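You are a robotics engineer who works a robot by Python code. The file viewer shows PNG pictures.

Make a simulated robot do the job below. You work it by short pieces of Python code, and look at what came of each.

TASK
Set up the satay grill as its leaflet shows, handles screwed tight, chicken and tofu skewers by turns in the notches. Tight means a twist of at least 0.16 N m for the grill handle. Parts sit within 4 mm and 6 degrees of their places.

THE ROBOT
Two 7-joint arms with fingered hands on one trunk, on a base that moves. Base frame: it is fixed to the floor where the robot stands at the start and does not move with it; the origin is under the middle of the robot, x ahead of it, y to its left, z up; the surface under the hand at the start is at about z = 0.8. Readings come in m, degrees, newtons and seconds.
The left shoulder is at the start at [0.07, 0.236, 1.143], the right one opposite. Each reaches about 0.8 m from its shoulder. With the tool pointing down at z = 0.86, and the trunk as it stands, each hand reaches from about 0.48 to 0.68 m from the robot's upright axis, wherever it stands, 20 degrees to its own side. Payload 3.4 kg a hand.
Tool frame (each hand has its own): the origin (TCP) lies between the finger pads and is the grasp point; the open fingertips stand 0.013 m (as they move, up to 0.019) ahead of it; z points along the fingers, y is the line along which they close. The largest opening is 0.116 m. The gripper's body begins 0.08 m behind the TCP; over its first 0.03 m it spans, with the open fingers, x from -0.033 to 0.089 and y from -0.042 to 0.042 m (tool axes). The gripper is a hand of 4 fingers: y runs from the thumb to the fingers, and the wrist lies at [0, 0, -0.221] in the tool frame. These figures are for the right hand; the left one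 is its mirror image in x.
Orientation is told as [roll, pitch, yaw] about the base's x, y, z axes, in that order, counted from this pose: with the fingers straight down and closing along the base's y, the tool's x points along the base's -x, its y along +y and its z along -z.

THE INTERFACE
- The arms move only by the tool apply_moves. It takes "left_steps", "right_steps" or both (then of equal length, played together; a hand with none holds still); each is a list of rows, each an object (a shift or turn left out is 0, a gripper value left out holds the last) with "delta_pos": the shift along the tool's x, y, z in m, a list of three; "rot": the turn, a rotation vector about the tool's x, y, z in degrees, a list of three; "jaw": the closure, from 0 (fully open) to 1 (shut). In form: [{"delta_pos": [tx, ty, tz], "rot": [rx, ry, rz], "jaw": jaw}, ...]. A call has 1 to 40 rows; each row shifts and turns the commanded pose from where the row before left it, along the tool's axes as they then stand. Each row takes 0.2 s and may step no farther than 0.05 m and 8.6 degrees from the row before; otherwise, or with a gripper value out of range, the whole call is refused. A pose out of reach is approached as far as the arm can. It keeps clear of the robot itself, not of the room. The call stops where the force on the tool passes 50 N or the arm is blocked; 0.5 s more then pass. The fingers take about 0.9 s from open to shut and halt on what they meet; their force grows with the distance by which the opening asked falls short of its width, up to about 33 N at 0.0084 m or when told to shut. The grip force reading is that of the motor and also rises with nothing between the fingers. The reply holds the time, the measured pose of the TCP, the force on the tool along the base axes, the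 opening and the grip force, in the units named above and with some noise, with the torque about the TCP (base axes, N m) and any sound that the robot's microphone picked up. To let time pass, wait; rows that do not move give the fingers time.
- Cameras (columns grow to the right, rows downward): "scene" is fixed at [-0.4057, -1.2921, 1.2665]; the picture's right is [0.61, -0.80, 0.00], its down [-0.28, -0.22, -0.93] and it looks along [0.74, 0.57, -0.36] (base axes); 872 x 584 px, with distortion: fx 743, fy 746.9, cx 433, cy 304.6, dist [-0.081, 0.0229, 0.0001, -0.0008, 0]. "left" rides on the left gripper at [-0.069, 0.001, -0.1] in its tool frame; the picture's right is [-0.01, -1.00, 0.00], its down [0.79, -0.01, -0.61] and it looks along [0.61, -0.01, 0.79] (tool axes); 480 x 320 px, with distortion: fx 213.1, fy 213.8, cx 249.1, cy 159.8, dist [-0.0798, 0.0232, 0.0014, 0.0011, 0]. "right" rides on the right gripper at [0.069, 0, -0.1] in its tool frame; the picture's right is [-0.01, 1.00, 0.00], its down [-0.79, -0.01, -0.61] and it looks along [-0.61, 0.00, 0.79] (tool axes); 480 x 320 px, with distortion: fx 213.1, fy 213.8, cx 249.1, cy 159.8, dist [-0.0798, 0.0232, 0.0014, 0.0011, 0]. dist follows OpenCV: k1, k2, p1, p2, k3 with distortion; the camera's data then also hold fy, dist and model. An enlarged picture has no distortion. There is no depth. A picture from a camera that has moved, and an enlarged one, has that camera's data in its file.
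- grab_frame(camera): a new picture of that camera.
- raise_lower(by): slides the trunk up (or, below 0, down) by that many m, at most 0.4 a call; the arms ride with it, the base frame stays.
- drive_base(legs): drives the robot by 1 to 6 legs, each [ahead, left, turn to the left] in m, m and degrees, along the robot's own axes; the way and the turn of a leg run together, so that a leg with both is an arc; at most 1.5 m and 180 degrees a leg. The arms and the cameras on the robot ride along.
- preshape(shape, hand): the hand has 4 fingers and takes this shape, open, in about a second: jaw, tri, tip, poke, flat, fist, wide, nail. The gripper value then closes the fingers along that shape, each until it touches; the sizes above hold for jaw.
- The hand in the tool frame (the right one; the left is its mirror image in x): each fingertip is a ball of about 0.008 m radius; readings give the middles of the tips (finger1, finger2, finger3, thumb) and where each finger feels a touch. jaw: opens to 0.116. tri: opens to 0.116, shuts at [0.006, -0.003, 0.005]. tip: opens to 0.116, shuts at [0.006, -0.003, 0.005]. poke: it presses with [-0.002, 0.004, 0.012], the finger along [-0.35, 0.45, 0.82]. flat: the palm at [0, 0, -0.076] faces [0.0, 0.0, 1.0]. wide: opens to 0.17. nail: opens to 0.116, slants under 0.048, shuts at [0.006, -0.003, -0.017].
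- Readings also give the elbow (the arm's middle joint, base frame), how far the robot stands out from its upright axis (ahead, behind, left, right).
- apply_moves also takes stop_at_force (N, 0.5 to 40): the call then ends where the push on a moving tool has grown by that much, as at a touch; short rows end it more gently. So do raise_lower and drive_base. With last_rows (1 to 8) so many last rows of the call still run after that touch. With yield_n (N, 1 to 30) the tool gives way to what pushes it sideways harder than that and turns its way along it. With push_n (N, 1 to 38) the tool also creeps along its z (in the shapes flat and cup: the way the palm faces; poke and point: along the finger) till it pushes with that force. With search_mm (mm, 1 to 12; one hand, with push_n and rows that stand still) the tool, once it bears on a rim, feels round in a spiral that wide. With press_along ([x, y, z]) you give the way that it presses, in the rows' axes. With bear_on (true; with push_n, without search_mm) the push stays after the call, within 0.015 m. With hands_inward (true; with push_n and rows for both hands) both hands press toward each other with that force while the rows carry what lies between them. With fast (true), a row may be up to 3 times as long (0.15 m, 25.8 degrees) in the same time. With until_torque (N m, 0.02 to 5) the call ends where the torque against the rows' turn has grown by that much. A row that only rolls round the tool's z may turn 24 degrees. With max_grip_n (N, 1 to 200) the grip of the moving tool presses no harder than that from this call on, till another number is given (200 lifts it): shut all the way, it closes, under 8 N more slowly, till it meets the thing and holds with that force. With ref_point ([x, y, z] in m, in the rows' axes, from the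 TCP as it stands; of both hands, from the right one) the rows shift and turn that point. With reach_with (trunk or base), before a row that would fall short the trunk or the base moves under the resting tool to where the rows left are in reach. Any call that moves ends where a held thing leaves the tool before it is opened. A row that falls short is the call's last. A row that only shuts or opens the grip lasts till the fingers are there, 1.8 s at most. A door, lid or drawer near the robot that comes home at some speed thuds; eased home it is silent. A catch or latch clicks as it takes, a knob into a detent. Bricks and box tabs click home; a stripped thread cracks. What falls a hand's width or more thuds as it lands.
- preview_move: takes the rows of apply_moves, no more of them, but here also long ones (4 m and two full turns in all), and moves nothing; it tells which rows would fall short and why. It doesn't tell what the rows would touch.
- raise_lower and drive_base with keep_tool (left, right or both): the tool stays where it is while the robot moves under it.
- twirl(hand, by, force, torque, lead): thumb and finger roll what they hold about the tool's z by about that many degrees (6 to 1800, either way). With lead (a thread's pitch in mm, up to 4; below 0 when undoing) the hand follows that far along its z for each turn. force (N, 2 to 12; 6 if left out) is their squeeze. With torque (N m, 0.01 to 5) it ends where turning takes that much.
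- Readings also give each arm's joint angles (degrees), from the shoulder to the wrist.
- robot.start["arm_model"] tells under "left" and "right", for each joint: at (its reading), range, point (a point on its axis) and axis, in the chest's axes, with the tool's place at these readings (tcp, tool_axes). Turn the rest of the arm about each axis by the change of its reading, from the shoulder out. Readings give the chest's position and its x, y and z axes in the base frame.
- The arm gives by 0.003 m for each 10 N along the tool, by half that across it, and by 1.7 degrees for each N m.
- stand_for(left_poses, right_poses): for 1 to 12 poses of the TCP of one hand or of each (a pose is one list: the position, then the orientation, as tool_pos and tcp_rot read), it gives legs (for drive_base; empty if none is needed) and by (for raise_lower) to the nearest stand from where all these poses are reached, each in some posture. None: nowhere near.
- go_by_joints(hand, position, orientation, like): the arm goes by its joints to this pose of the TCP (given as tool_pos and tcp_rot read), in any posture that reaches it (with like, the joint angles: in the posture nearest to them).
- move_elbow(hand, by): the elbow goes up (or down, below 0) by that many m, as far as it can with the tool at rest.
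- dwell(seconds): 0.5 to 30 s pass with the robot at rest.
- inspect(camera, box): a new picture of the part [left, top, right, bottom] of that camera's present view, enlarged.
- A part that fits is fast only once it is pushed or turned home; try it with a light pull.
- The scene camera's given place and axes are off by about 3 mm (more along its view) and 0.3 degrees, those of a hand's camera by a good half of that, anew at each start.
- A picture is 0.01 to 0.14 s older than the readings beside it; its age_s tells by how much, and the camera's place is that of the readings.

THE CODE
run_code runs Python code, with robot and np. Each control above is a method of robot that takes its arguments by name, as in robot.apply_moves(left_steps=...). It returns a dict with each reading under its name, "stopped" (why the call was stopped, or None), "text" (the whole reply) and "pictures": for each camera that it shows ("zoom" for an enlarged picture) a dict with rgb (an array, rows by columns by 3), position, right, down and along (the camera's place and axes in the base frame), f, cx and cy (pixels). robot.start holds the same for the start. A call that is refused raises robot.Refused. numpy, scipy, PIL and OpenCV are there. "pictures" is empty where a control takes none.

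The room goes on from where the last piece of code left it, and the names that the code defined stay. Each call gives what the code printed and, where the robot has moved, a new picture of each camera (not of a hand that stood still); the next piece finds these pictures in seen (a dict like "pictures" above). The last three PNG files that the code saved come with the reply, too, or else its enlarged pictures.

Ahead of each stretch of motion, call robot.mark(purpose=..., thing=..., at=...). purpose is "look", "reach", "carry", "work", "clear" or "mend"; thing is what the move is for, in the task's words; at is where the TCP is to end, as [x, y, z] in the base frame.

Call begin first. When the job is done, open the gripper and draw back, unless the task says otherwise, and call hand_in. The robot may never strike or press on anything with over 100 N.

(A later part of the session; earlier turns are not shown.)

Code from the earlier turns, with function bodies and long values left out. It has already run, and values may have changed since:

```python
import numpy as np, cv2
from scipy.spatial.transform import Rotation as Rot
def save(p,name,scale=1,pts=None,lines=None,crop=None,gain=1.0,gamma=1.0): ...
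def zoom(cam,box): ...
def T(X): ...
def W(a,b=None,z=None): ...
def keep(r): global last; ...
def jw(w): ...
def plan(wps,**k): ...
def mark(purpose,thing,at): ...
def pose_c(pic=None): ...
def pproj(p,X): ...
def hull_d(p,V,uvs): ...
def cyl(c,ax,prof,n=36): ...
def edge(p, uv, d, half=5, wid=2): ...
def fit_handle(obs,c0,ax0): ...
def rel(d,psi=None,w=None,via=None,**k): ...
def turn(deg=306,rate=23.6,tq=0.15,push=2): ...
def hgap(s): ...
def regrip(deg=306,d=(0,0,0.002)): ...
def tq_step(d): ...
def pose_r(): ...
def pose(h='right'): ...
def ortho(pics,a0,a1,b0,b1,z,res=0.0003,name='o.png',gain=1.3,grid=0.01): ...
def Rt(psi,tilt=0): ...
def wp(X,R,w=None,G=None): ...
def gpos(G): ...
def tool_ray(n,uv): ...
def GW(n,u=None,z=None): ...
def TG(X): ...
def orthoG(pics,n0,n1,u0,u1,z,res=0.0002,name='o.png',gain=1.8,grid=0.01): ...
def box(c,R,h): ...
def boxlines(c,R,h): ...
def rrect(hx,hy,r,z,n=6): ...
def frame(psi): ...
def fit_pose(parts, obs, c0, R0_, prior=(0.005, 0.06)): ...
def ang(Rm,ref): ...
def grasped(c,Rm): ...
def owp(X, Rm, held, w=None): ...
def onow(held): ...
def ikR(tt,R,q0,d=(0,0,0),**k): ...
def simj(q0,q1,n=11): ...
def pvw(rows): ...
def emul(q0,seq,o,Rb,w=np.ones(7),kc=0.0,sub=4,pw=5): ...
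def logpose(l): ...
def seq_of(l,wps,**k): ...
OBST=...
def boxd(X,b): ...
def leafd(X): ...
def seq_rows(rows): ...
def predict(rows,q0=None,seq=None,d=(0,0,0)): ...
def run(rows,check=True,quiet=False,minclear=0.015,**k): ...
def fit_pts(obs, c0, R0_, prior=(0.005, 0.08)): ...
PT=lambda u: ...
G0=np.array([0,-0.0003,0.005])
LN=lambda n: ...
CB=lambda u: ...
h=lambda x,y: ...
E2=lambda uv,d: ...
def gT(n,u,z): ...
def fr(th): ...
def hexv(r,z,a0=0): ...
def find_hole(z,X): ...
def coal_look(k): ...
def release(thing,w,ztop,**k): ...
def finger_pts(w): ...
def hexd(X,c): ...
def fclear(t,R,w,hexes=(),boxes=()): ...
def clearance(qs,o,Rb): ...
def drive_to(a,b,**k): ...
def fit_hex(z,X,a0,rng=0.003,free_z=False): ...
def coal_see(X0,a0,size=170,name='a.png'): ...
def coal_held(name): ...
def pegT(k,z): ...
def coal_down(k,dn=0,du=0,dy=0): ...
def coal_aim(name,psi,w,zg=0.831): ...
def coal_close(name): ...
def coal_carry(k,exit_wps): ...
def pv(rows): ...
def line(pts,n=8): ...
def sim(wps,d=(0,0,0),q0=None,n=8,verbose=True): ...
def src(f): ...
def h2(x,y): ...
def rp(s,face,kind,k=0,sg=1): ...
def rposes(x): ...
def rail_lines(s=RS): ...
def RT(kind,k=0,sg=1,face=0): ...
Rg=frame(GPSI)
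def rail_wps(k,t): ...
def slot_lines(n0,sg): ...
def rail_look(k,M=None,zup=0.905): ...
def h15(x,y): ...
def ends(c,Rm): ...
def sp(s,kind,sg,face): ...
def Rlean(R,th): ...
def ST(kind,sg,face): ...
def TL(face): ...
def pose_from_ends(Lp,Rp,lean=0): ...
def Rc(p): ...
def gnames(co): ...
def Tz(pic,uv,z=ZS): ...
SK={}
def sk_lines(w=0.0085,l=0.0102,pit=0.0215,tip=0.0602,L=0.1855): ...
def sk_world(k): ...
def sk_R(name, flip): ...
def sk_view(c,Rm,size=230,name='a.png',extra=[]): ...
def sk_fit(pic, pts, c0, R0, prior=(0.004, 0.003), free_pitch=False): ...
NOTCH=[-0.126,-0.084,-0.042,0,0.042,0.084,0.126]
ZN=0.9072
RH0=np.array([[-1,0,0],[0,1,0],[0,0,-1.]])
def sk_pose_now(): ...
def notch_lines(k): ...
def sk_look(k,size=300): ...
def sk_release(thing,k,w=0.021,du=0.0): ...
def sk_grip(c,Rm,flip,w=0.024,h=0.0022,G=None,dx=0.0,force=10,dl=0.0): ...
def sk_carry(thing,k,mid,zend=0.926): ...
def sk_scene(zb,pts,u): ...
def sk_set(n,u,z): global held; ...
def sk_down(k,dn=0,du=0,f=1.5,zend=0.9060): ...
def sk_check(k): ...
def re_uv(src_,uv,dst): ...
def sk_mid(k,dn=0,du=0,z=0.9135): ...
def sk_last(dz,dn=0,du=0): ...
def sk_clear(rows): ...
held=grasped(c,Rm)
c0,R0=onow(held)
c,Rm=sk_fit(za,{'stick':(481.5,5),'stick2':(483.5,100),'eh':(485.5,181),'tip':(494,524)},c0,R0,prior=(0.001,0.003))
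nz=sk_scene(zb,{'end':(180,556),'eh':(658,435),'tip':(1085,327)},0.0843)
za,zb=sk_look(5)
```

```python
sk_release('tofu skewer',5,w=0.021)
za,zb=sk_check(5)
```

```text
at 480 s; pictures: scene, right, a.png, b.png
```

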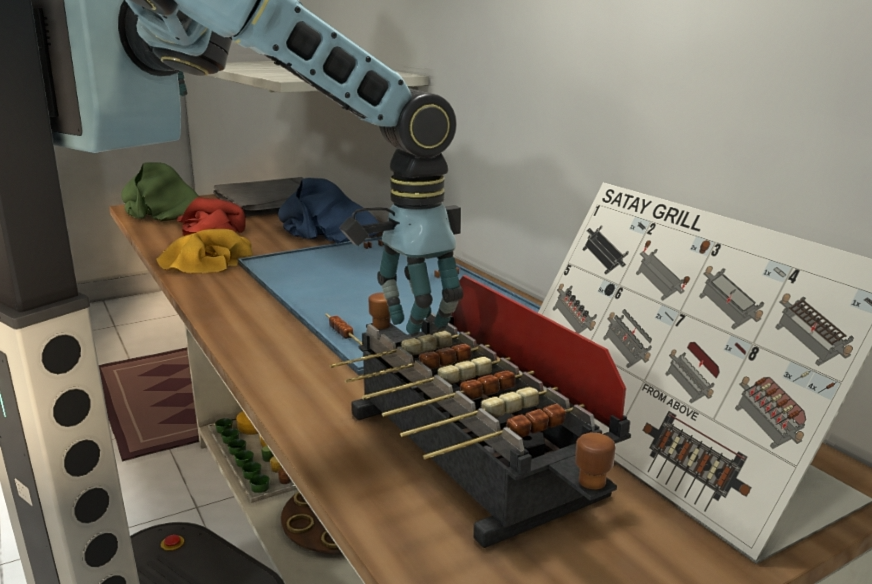

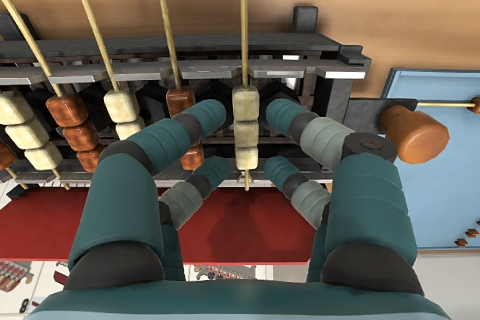

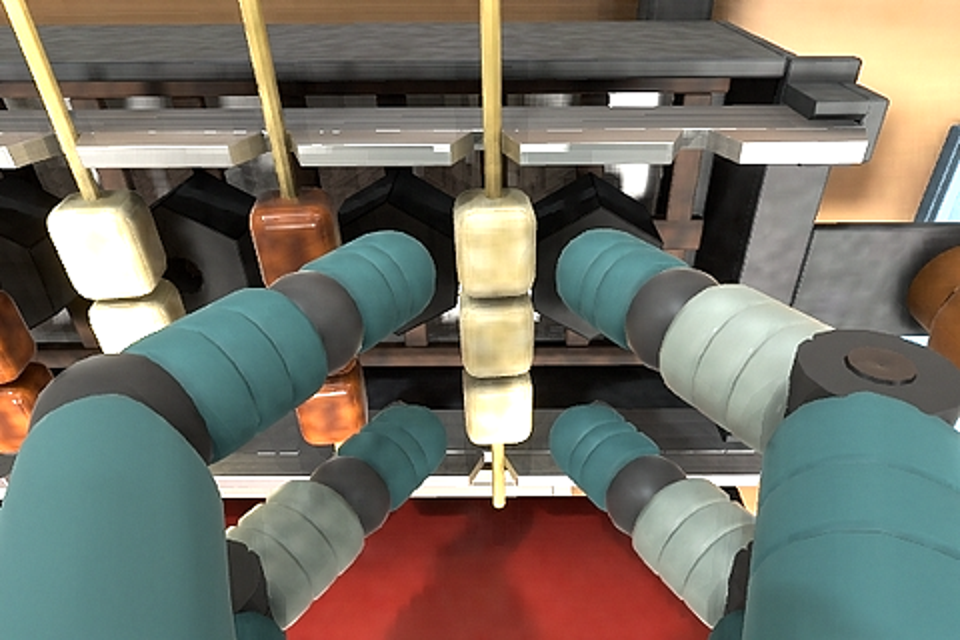

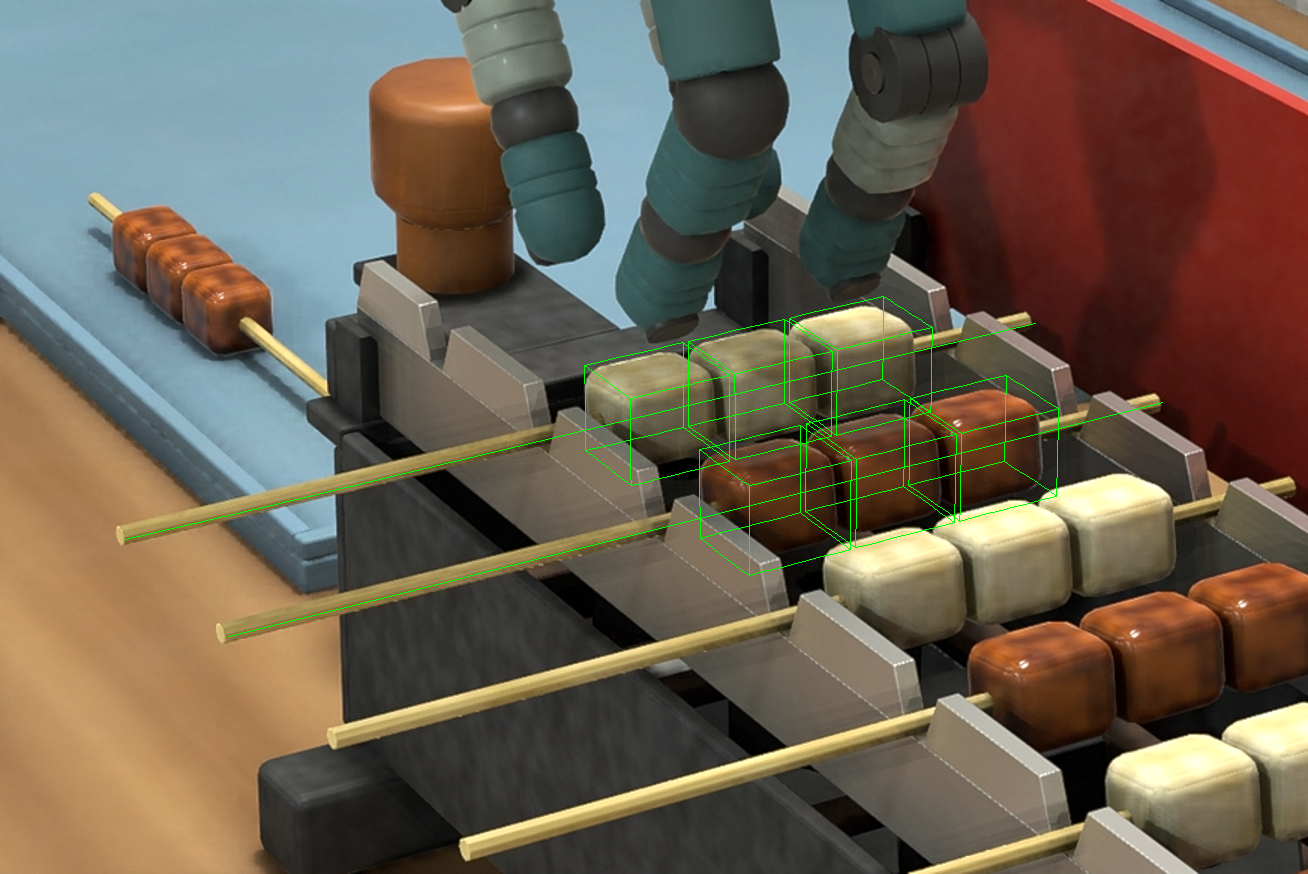

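```python
nm='chicken1';c_=SK[nm][0].copy();yw=SK[nm][1];ps=yw
t=T(pose()[0]);R=pose()[1]
for tag,wps in {
 'A':[(t+[0.003,0.004,0.028],R,None),wp((0.555,-0.56,0.985),18,0.024),wp((0.59,-0.46,0.965),50,0.024),wp((0.575,-0.375,0.905),80,0.024),wp((c_[0],c_[1],0.868),ps,0.024,G0),wp((c_[0],c_[1],0.845),ps,0.024,G0)],
 'B':[(t+[0.003,0.004,0.028],R,None),wp((0.53,-0.56,0.98),18,0.024),wp((0.55,-0.45,0.95),55,0.024),wp((c_[0],c_[1],0.868),ps,0.024,G0),wp((c_[0],c_[1],0.845),ps,0.024,G0)]}.items():
    rows=plan(wps,blend=0.02);print(tag,len(rows),pv(rows));out,s=predict(rows);print(s);print(np.array([o[0] for o in out]).round().astype(int))
    globals()['rows'+tag]=rows
print(OBST)
```

```text
A 16 every row is in reach
q [47, 92, -95, 138, -129, 59, 80] elbow [ 0.466 -0.593  1.244] err 0.0 clear {'hL': (0.067, 'cam'), 'table': (0.078, 'palm'), 'shield': (0.092, 'palm')}
[[  65  142 -102  118  -84   57   84]
 [  64  143  -98  120  -83   60   84]
 [  63  141  -94  125  -84   61   85]
 [  63  137  -91  128  -86   62   86]
 [  62  134  -89  131  -88   63   85]
 [  61  130  -88  133  -90   63   83]
 [  61  126  -87  134  -92   64   82]
 [  60  121  -85  135  -94   64   80]
 [  59  117  -86  136  -97   64   79]
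 [  58  113  -87  137 -102   63   78]
 [  56  108  -88  138 -106   63   77]
 [  54  103  -88  138 -111   63   76]
 [  52   99  -91  140 -118   62   76]
 [  49   95  -93  141 -125   61   78]
 [  48   93  -95  139 -128   60   79]
 [  47   92  -95  138 -129   59   80]]
B 16 every row is in reach
q [49, 92, -98, 138, -129, 59, 80] elbow [ 0.466 -0.593  1.244] err 0.0 clear {'hL': (0.067, 'cam'), 'table': (0.078, 'palm'), 'shield': (0.091, 'palm')}
[[  65  142 -102  118  -84   57   84]
 [  64  144  -98  120  -83   59   84]
 [  63  143  -96  126  -85   60   84]
 [  62  142  -94  132  -87   60   84]
 [  62  139  -93  135  -89   60   83]
 [  61  136  -92  137  -92   59   82]
 [  60  133  -92  140  -95   59   81]
 [  60  129  -91  141  -98   60   80]
 [  59  124  -91  142 -101   60   79]
 [  57  119  -92  143 -106   59   79]
 [  56  114  -93  144 -112   59   79]
 [  54  107  -94  144 -117   59   79]
 [  52  101  -95  143 -122   60   79]
 [  51   95  -96  142 -126   61   78]
 [  50   93  -97  139 -128   60   79]
 [  49   92  -98  138 -129   59   80]]
{'hL': ((0.502, -0.541, 0.8), (0.537, -0.506, 0.928)), 'hR': ((0.506, -0.957, 0.8), (0.541, -0.922, 0.928)), 'grill': ((0.466, -0.9, 0.8), (0.615, -0.563, 0.886)), 'table': ((0.335, -1.6, 0.76), (0.92, 0.8, 0.84)), 'shelf': ((0.56, 0.03, 1.14), (0.95, 0.85, 1.162)), 'wall': ((0.915, -2, 0), (1.0, 2, 2)), 'brk': ((0.76, 0.06, 1.08), (0.95, 0.85, 1.15)), 'shield': ((0.597, -0.893, 0.88), (0.606, -0.57, 0.965)), 'rails': ((0.474, -0.893, 0.88), (0.57, -0.57, 0.916))}
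at 480 s; pictures: scene
```

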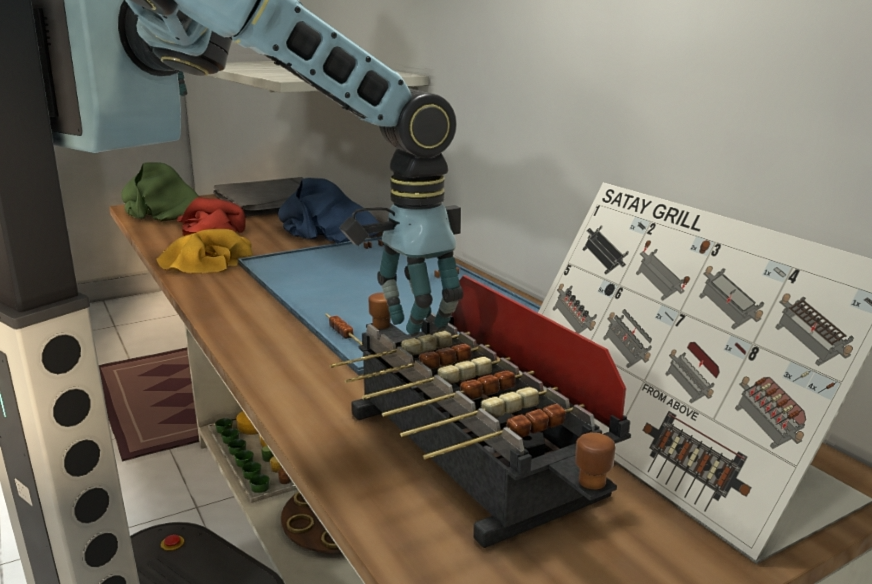

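```python
mark('reach','chicken skewer',(c_[0],c_[1],0.8245))
run(rowsA)
za=zoom('right',[60,0,435,250]); save(za,'a.png',2,lines=sk_world(nm),gain=1.3);save(za,'b.png',2,gain=1.3)
```

```text
pred q [47, 92, -95, 138, -129, 59, 80] elbow [ 0.466 -0.593  1.244] err 0.0 clear {'hL': (0.067, 'cam'), 'table': (0.078, 'palm'), 'shield': (0.092, 'palm')}
t 484.0 stop None T [ 0.5352 -0.3491  0.8489] rp,psi [ 0.2 -0.1 90.3] F [-0.7  1.2 -0.2] M [-0.002 -0.022  0.   ] w 0.0226 g 0.0
  q [46.0, 91.3, -94.2, 137.9, -128.9, 59.3, 79.7] elbow [ 0.47  -0.593  1.242] chest z 1.2582
  | right joints allow a turn about the tool's z of: [90.0, -250.0]
at 484 s; pictures: scene, right, a.png, b.png
```

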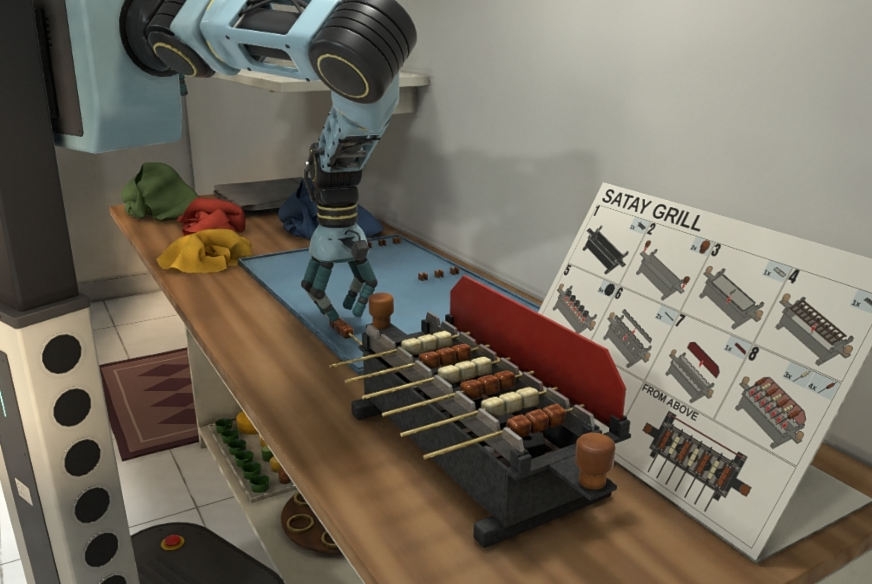

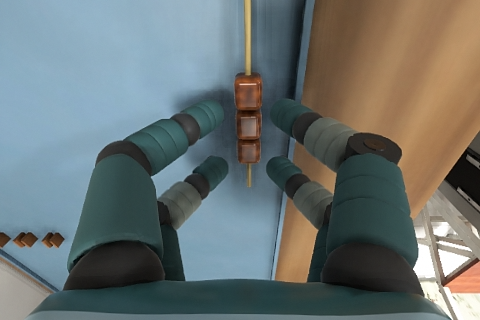

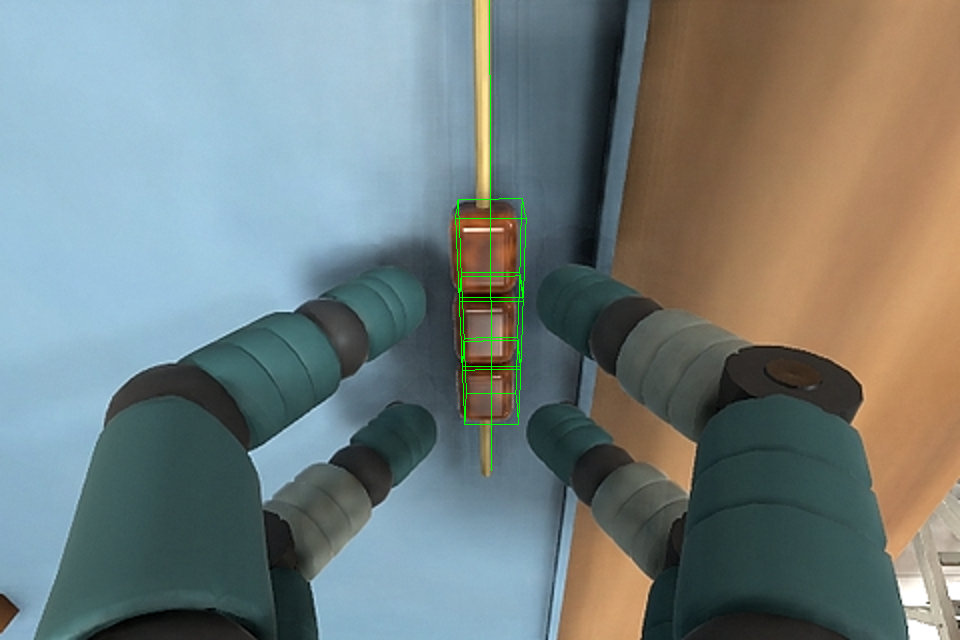

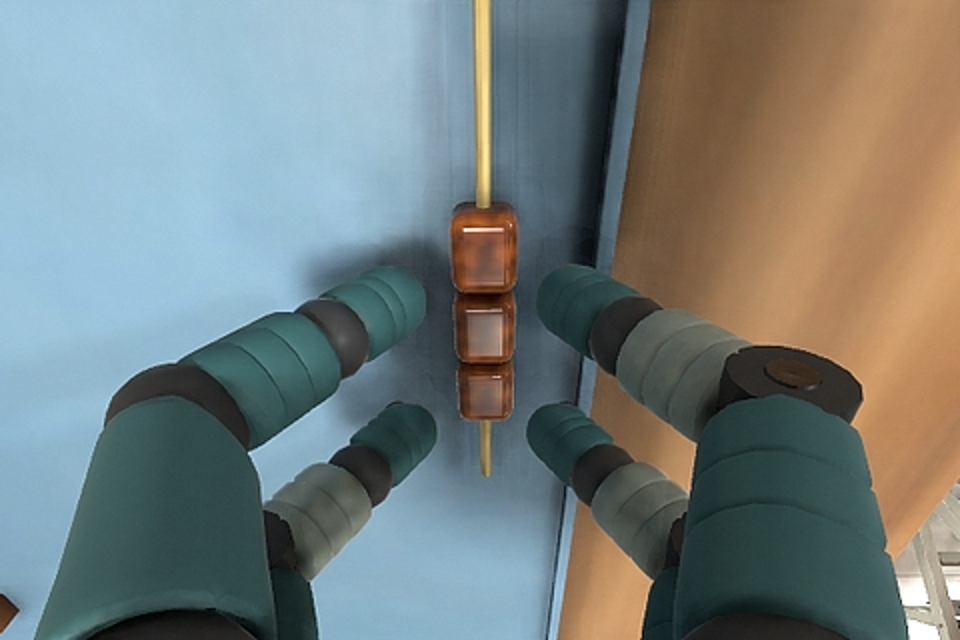

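```python
c,Rm=sk_fit(za,{'stick':(482.5,5),'stick2':(483.3,110),'eh':(484,205),'tip':(486,476)},W(c_),frame(yw))
za=sk_grip(c,Rm,False,w=0.0225,dx=0.0,force=8)
```

```text
res [ 0.   0.   0.   0.2  0.  -0.2] centre [ 0.5356 -0.3503  0.8197] yaw 90.19 pitch 0.01 off from G0 [  0.2  -1.8 -26.3]
at [-0.0003 -0.0011  0.0003] 
t 486.7 stop None T [ 0.5355 -0.352   0.8249] rp,psi [ 0.2  0.1 90.3] F [0.2 0.6 0.1] M [0.011 0.026 0.02 ] w 0.0138 g 8.1
  q [43.8, 88.1, -95.7, 133.9, -132.1, 56.7, 81.1] elbow [ 0.48  -0.588  1.229] chest z 1.2582
  | right_touch: [[0.0182, 0.0077, 0.004], [-0.02, 0.0086, 0.0036], [-0.0182, -0.0085, 0.0056], [0.0182, -0.0086, 0.0045]]
  | right joints allow a turn about the tool's z of: [90.0, -250.0]
at 487 s; pictures: scene, right, b.png, a.png
```

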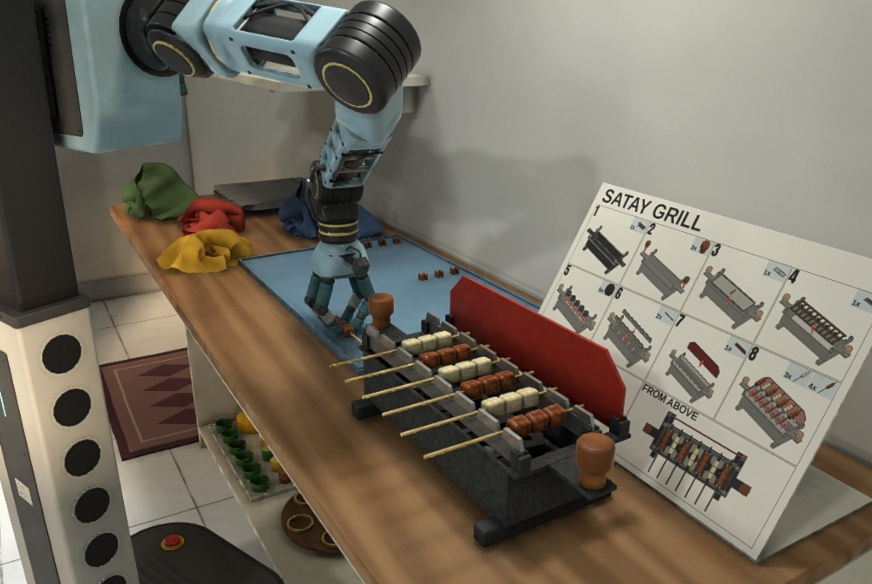

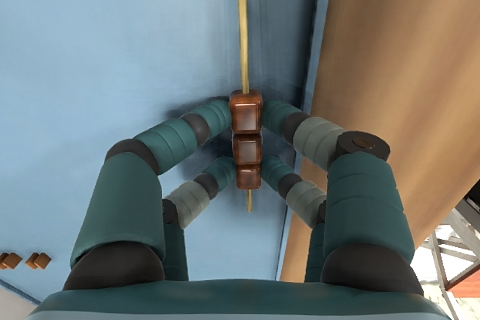

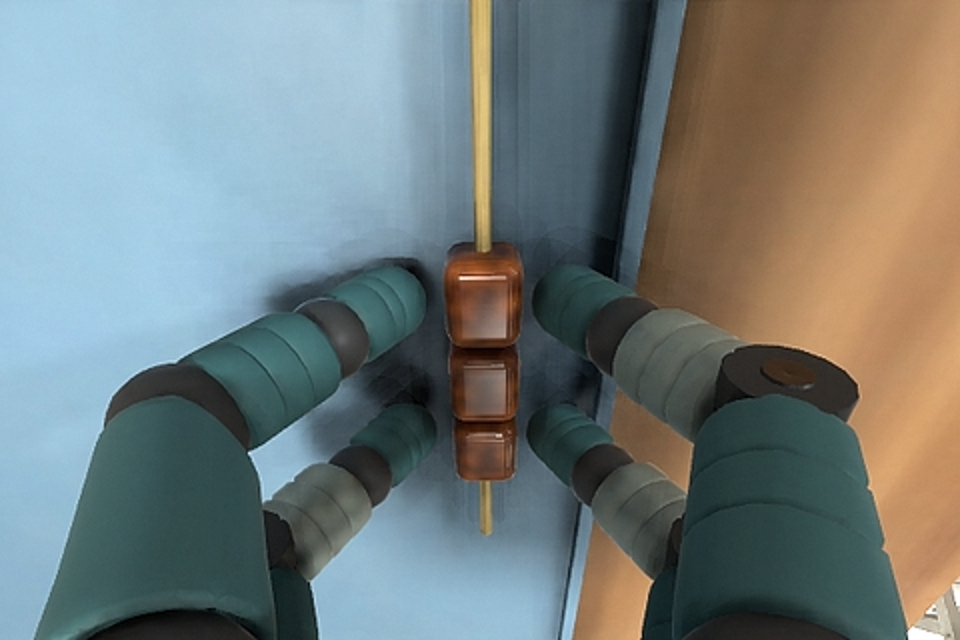

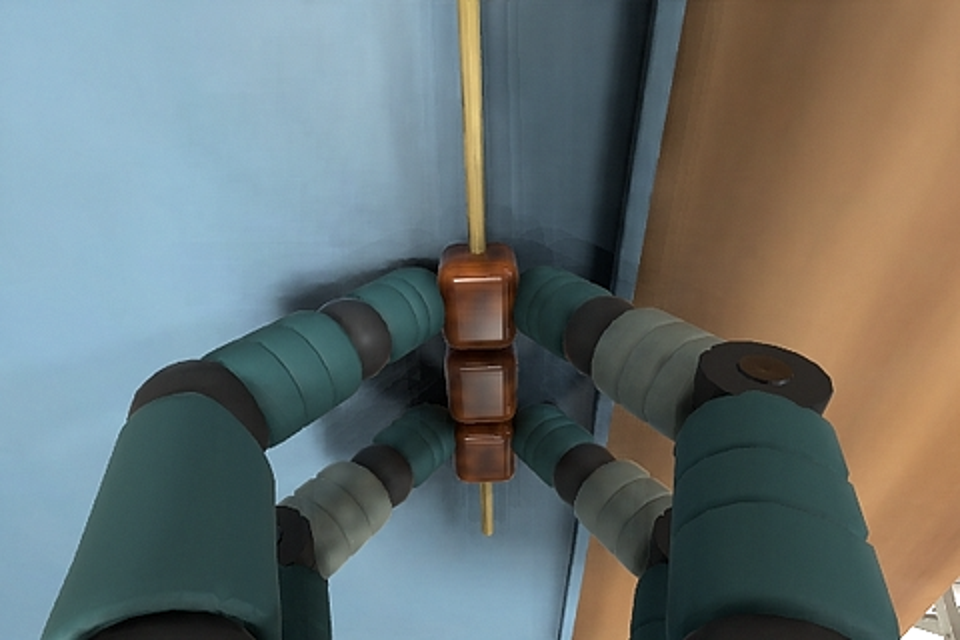

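```python
p,R=pose_c()
c,Rm=sk_fit(za,{'stick':(469.5,5),'stick2':(473.5,130),'eh':(477.5,251),'tip':(488,534)},p+R@[-0.001,0,0.008],R@RH0,prior=(0.001,0.003))
held=grasped(c,Rm);print(held[0]);held[0][2]=0.008
k=6;t=T(pose()[0]);R=pose()[1]
wps=[(t+[0.002,0,0.03],R,None),owp((0.575,-0.365,0.905),frame(74),held),owp((0.585,-0.44,0.955),frame(38),held),owp((0.545,-0.53,0.962),frame(8),held),owp(gT(0.0,NOTCH[k]+0.004,0.955),Rg,held),owp(gT(0.001,NOTCH[k],0.926),Rg,held)]
rows=plan(wps,blend=0.018)
print(len(rows),pv(rows));out,s=predict(rows);print(s);print(np.array([o[0] for o in out]).round().astype(int))
for p_,R_ in seq_rows(rows):
    X=T(p_+R_@held[0]+np.linspace(-0.125,0.06,24)[:,None]*(R_@held[1])[:,0]);print(T(p_).round(3),[round(float(boxd(X,OBST[o_]).min()),3) for o_ in ('shield','hL','rails')])
```

```text
res [-0.1  0.2  0.3  0.   0.2 -0.2] centre [ 0.5355 -0.35    0.8182] yaw 91.37 pitch -0.00 off from G0 [ 0.8  1.1 -2.8]
[-0.0011 -0.0011  0.0078]
17 every row is in reach
q [59, 137, -102, 123, -88, 51, 96] elbow [ 0.28  -0.596  1.347] err 0.0 clear {'hL': (0.062, 'cam'), 'table': (0.063, 'palm'), 'shield': (0.069, 'palm')}
[[  45   90  -95  136 -131   58   80]
 [  46   93  -93  139 -126   60   79]
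 [  50   97  -89  140 -119   62   81]
 [  52  100  -86  140 -113   64   84]
 [  54  104  -85  140 -109   64   87]
 [  55  108  -84  140 -106   64   90]
 [  56  112  -84  140 -102   64   93]
 [  57  115  -83  139  -99   64   96]
 [  58  119  -83  138  -96   64   99]
 [  58  124  -85  138  -95   62  101]
 [  58  129  -87  138  -93   60  102]
 [  58  133  -89  137  -91   59  104]
 [  59  137  -92  134  -89   58  103]
 [  59  140  -95  130  -87   56   98]
 [  59  141  -98  126  -86   54   95]
 [  59  139 -101  124  -87   52   95]
 [  59  137 -102  123  -88   51   96]]
[ 0.535 -0.352  0.825] [0.127, 0.03, 0.113]
[ 0.536 -0.352  0.836] [0.122, 0.03, 0.108]
[ 0.541 -0.353  0.859] [0.112, 0.029, 0.097]
[ 0.557 -0.359  0.885] [0.104, 0.024, 0.088]
[ 0.572 -0.366  0.909] [0.101, 0.02, 0.084]
[ 0.576 -0.38   0.922] [0.102, 0.011, 0.075]
[ 0.578 -0.396  0.933] [0.105, 0.003, 0.067]
[ 0.58  -0.412  0.944] [0.11, 0.008, 0.063]
[ 0.582 -0.428  0.954] [0.111, 0.018, 0.063]
[ 0.581 -0.445  0.963] [0.109, 0.027, 0.064]
[ 0.572 -0.468  0.965] [0.101, 0.029, 0.059]
[ 0.561 -0.491  0.967] [0.086, 0.031, 0.06]
[ 0.551 -0.513  0.968] [0.064, 0.032, 0.057]
[ 0.54  -0.54   0.968] [0.035, 0.032, 0.049]
[ 0.528 -0.576  0.965] [0.008, 0.046, 0.041]
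[ 0.521 -0.599  0.957] [0.015, 0.063, 0.033]
[ 0.52  -0.604  0.941] [0.015, 0.064, 0.017]
[ 0.521 -0.605  0.934] [0.015, 0.065, 0.01]
at 487 s; pictures: scene
```

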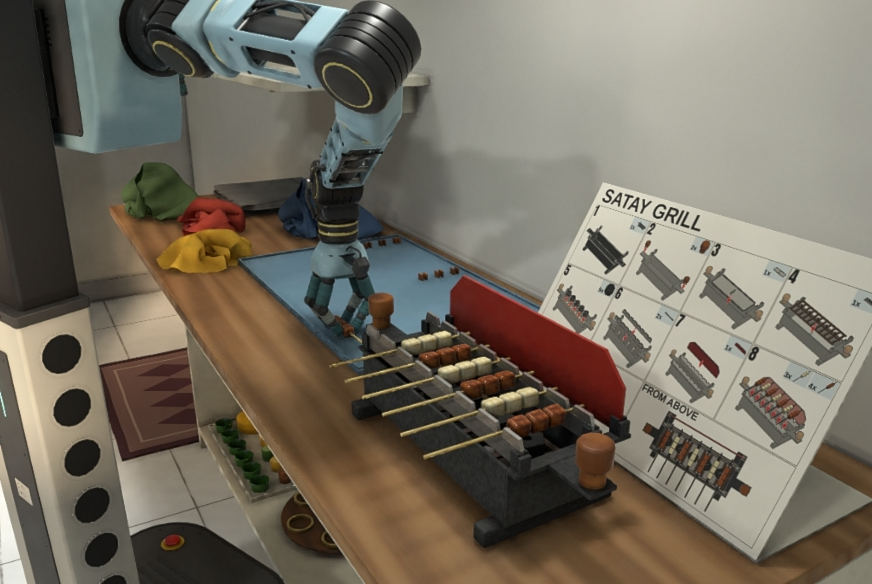

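```python
wps=[(t+[0.002,0,0.03],R,None),owp((0.575,-0.355,0.925),frame(74),held),owp((0.585,-0.425,0.962),frame(40),held),owp((0.532,-0.53,0.965),frame(6),held),owp(gT(-0.001,NOTCH[k]+0.006,0.957),Rg,held),owp(gT(0.001,NOTCH[k],0.926),Rg,held)]
rows=plan(wps,blend=0.018)
print(len(rows),pv(rows));out,s=predict(rows);print(s);print(np.array([o[0] for o in out]).round().astype(int).max(0))
for p_,R_ in seq_rows(rows):
    X=T(p_+R_@held[0]+np.linspace(-0.125,0.06,24)[:,None]*(R_@held[1])[:,0]);print(T(p_).round(3),[round(float(boxd(X,OBST[o_]).min()),3) for o_ in ('shield','hL','rails')])
print([(j['range']) for j in robot.start['arm_model']['right']['joints']] if 'joints' in robot.start['arm_model']['right'] else robot.start['arm_model']['right'].keys())
```

```text
17 every row is in reach
q [60, 138, -102, 123, -88, 51, 96] elbow [ 0.278 -0.596  1.344] err 0.0 clear {'hL': (0.062, 'cam'), 'table': (0.063, 'palm'), 'shield': (0.069, 'palm')}
[ 61 142 -82 142 -86  68 105]
[ 0.535 -0.352  0.825] [0.127, 0.03, 0.113]
[ 0.536 -0.352  0.836] [0.122, 0.03, 0.108]
[ 0.541 -0.352  0.861] [0.112, 0.03, 0.097]
[ 0.557 -0.354  0.896] [0.108, 0.029, 0.093]
[ 0.572 -0.357  0.928] [0.109, 0.029, 0.093]
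[ 0.576 -0.371  0.941] [0.109, 0.021, 0.086]
[ 0.579 -0.387  0.949] [0.112, 0.018, 0.08]
[ 0.581 -0.403  0.957] [0.117, 0.022, 0.078]
[ 0.583 -0.419  0.966] [0.119, 0.031, 0.078]
[ 0.577 -0.439  0.97 ] [0.117, 0.035, 0.074]
[ 0.565 -0.463  0.971] [0.109, 0.036, 0.07]
[ 0.553 -0.487  0.971] [0.092, 0.035, 0.069]
[ 0.541 -0.51   0.972] [0.069, 0.036, 0.065]
[ 0.53  -0.537  0.972] [0.038, 0.036, 0.054]
[ 0.523 -0.575  0.967] [0.013, 0.047, 0.043]
[ 0.519 -0.598  0.958] [0.016, 0.062, 0.034]
[ 0.52  -0.603  0.941] [0.016, 0.063, 0.017]
[ 0.521 -0.605  0.934] [0.015, 0.065, 0.01]
dict_keys(['at', 'range', 'point', 'axis', 'slides', 'tcp', 'tool_axes'])
at 487 s; pictures: scene
```

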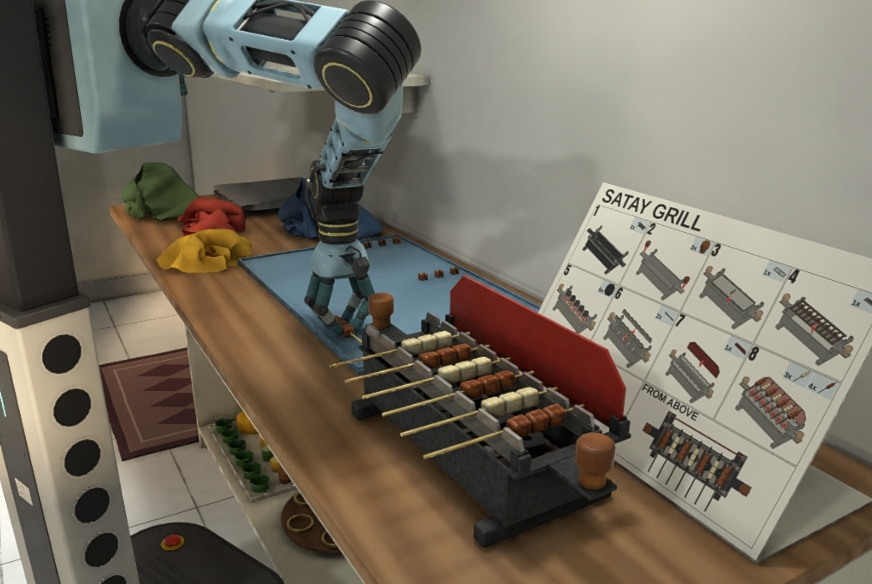

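```python
mark('carry','chicken skewer',gT(0,NOTCH[k],ZN+0.008))
run(rows)
za,zb=sk_look(6)
```

```text
pred q [60, 138, -102, 123, -88, 51, 96] elbow [ 0.278 -0.596  1.344] err 0.0 clear {'hL': (0.062, 'cam'), 'table': (0.063, 'palm'), 'shield': (0.069, 'palm')}
t 490.7 stop None T [ 0.5192 -0.6055  0.9321] rp,psi [ 0.   0.2 -0.5] F [ 0.5 -0.6 -0.3] M [-0.022  0.002 -0.03 ] w 0.0135 g 8.2
  q [65.7, 138.4, -104.4, 123.1, -90.8, 54.6, 95.6] elbow [ 0.27  -0.6    1.332] chest z 1.2602
  | right_touch: [[0.0198, 0.0076, 0.0048], [-0.0187, 0.0097, 0.0048], [-0.0178, -0.0078, 0.0047], [0.0187, -0.0093, 0.0036]]
  | right joints allow a turn about the tool's z of: [70.0, -260.0]
centre [ -0.1 125.4 924. ] rot [-0.   0.2 -0.1]
at 491 s; pictures: scene, right, a.png, b.png
```

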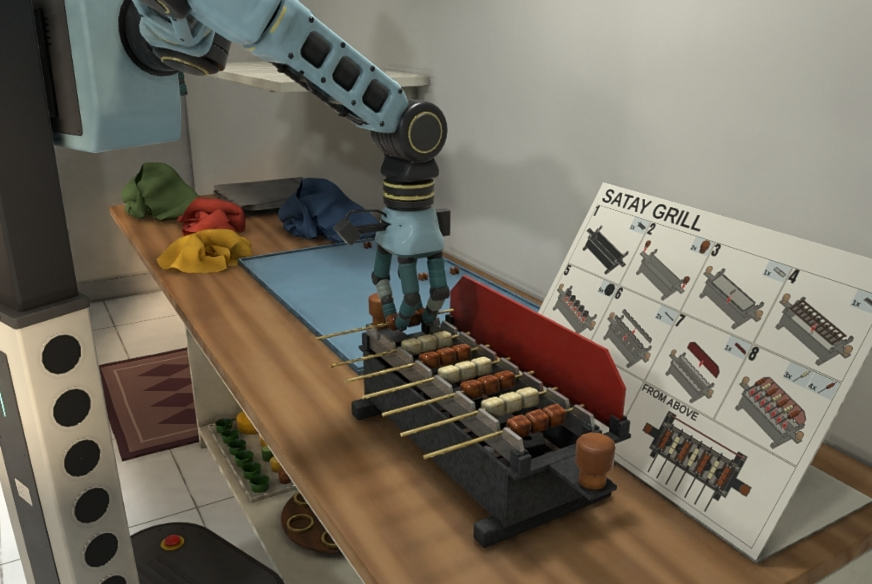

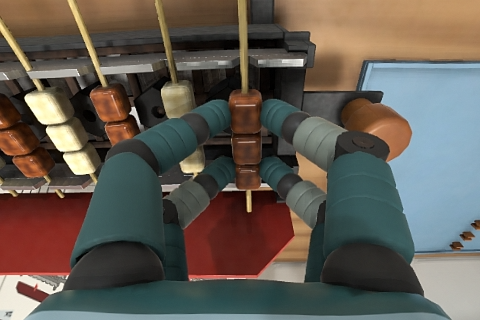

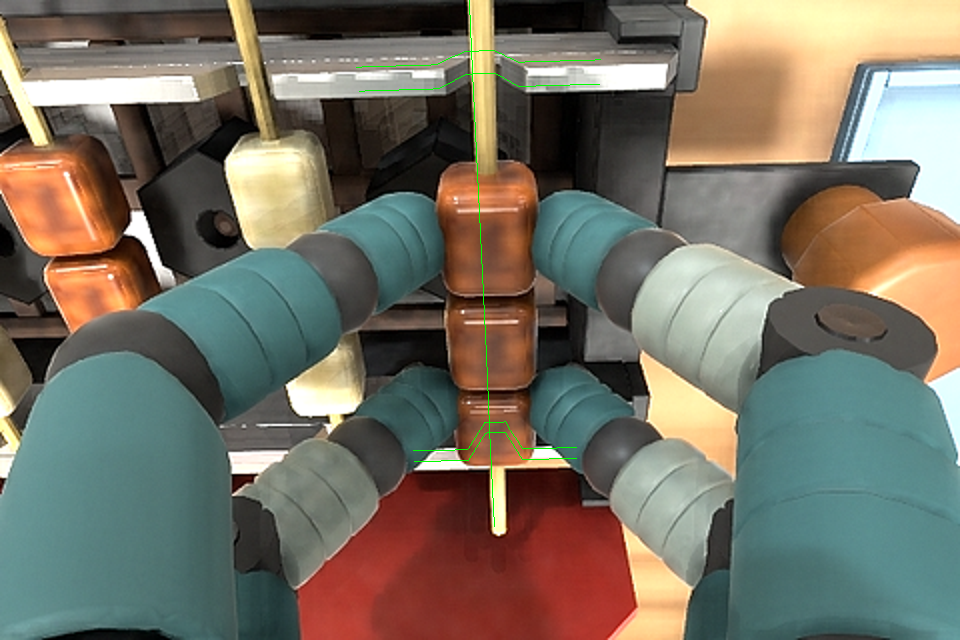

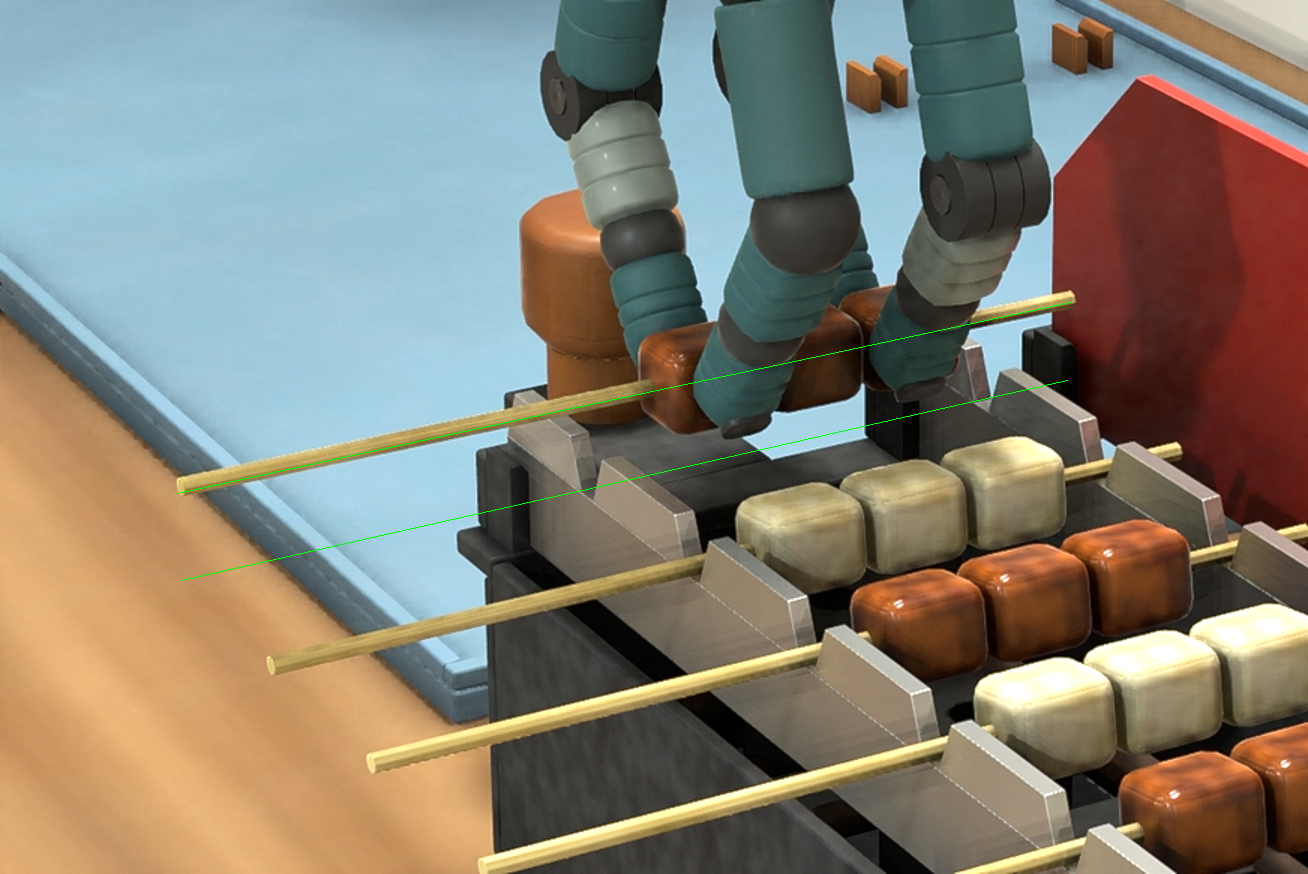

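```python
c0,R0=onow(held)
c,Rm=sk_fit(za,{'stick':(481.5,5),'stick2':(484.5,100),'eh':(487,170),'tip':(500,534)},c0,R0,prior=(0.001,0.003));g=TG(c)*1000;print(g.round(1),np.degrees(Rot.from_matrix(Rg.T@Rm).as_rotvec()).round(2))
nz=sk_scene(zb,{'end':(181,486),'eh':(651,389),'tip':(1074,297)},TG(c)[1]);print(nz)
sk_set((g[0]+2*nz[0]*1000)/3,g[1],(g[2]+nz[1]*1000)/2)
sk_mid(6);print(last['stopped'])
za,zb=sk_look(6)
```

```text
res [-0.1  0.  -0.2 -0.3 -0.3  0.1] centre [ 0.521  -0.6046  0.9241] yaw 0.30 pitch -0.16 off from G0 [ 1.7  0.2 -2.8]
[  0.6 126.9 924.1] [-0.04  0.16 -0.28]
end n0 1.3 z 924.9
eh n0 1.2 z 924.0
tip n0 1.7 z 924.1
[0.0014 0.9243]
None
centre [ -0.5 126.7 915.1] rot [-0.1  0.1 -0.1]
at 492 s; pictures: scene, right, a.png, b.png
```

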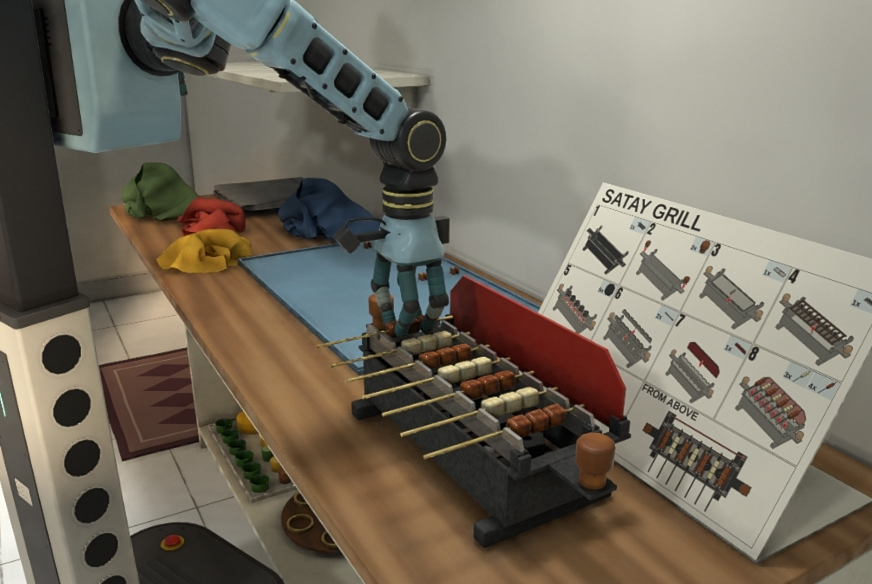

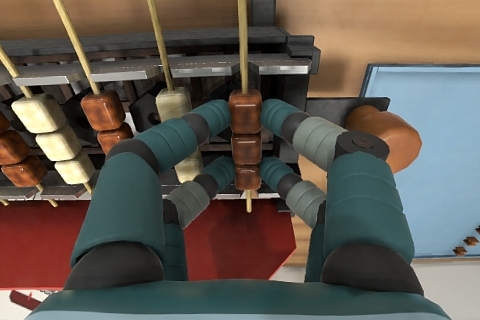

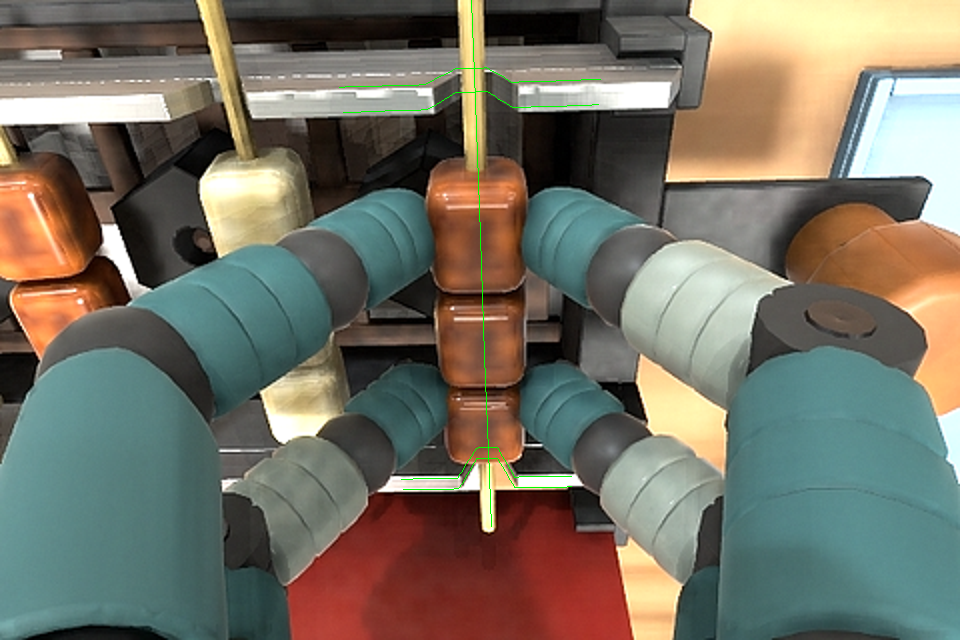

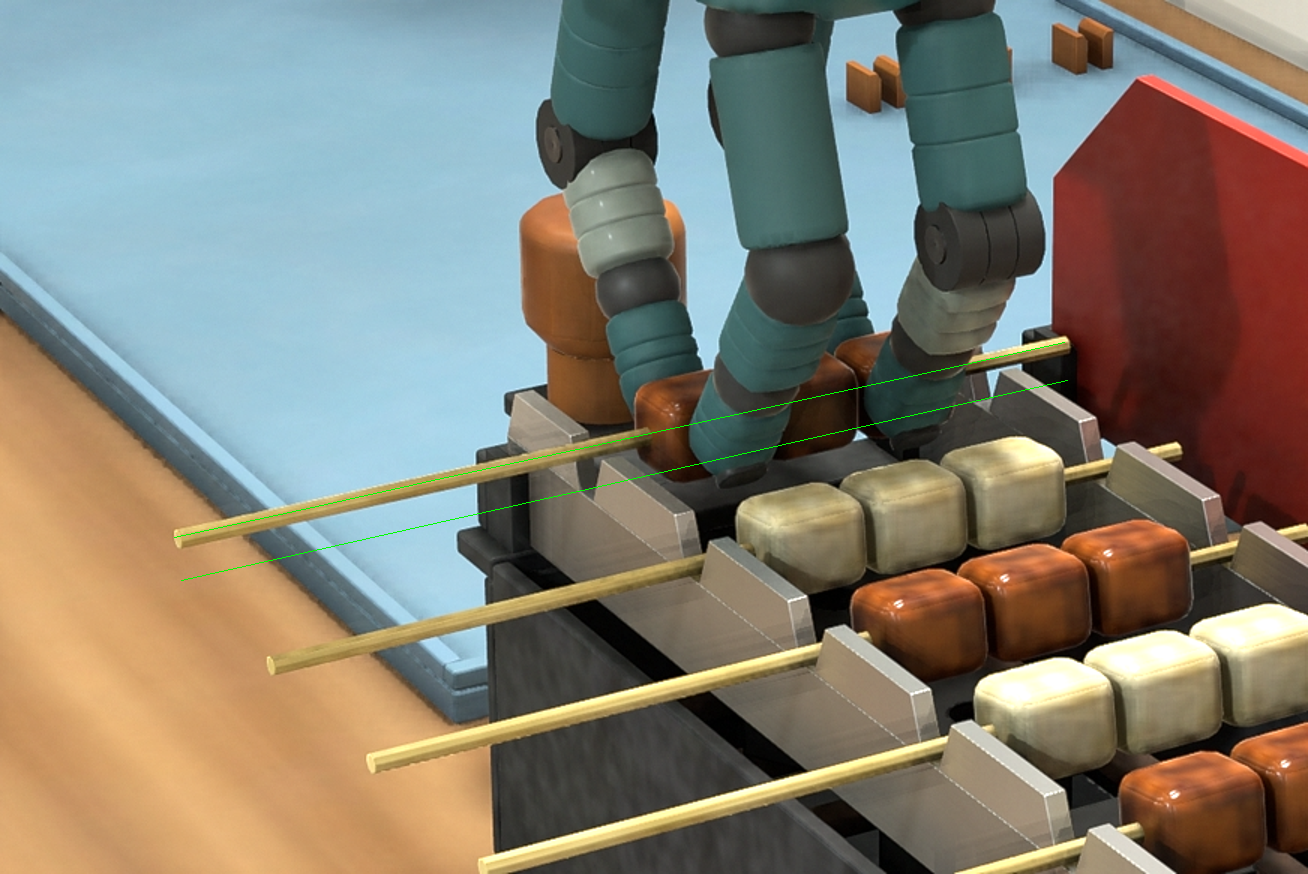

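```python
sk_last(0.0078,dn=0.0005,du=-0.0002);print(last['stopped'])
za,zb=sk_look(6)
```

```text
None
centre [ -1.2 126.8 907.1] rot [-0.   0.1 -0.1]
at 493 s; pictures: scene, right, a.png, b.png
```

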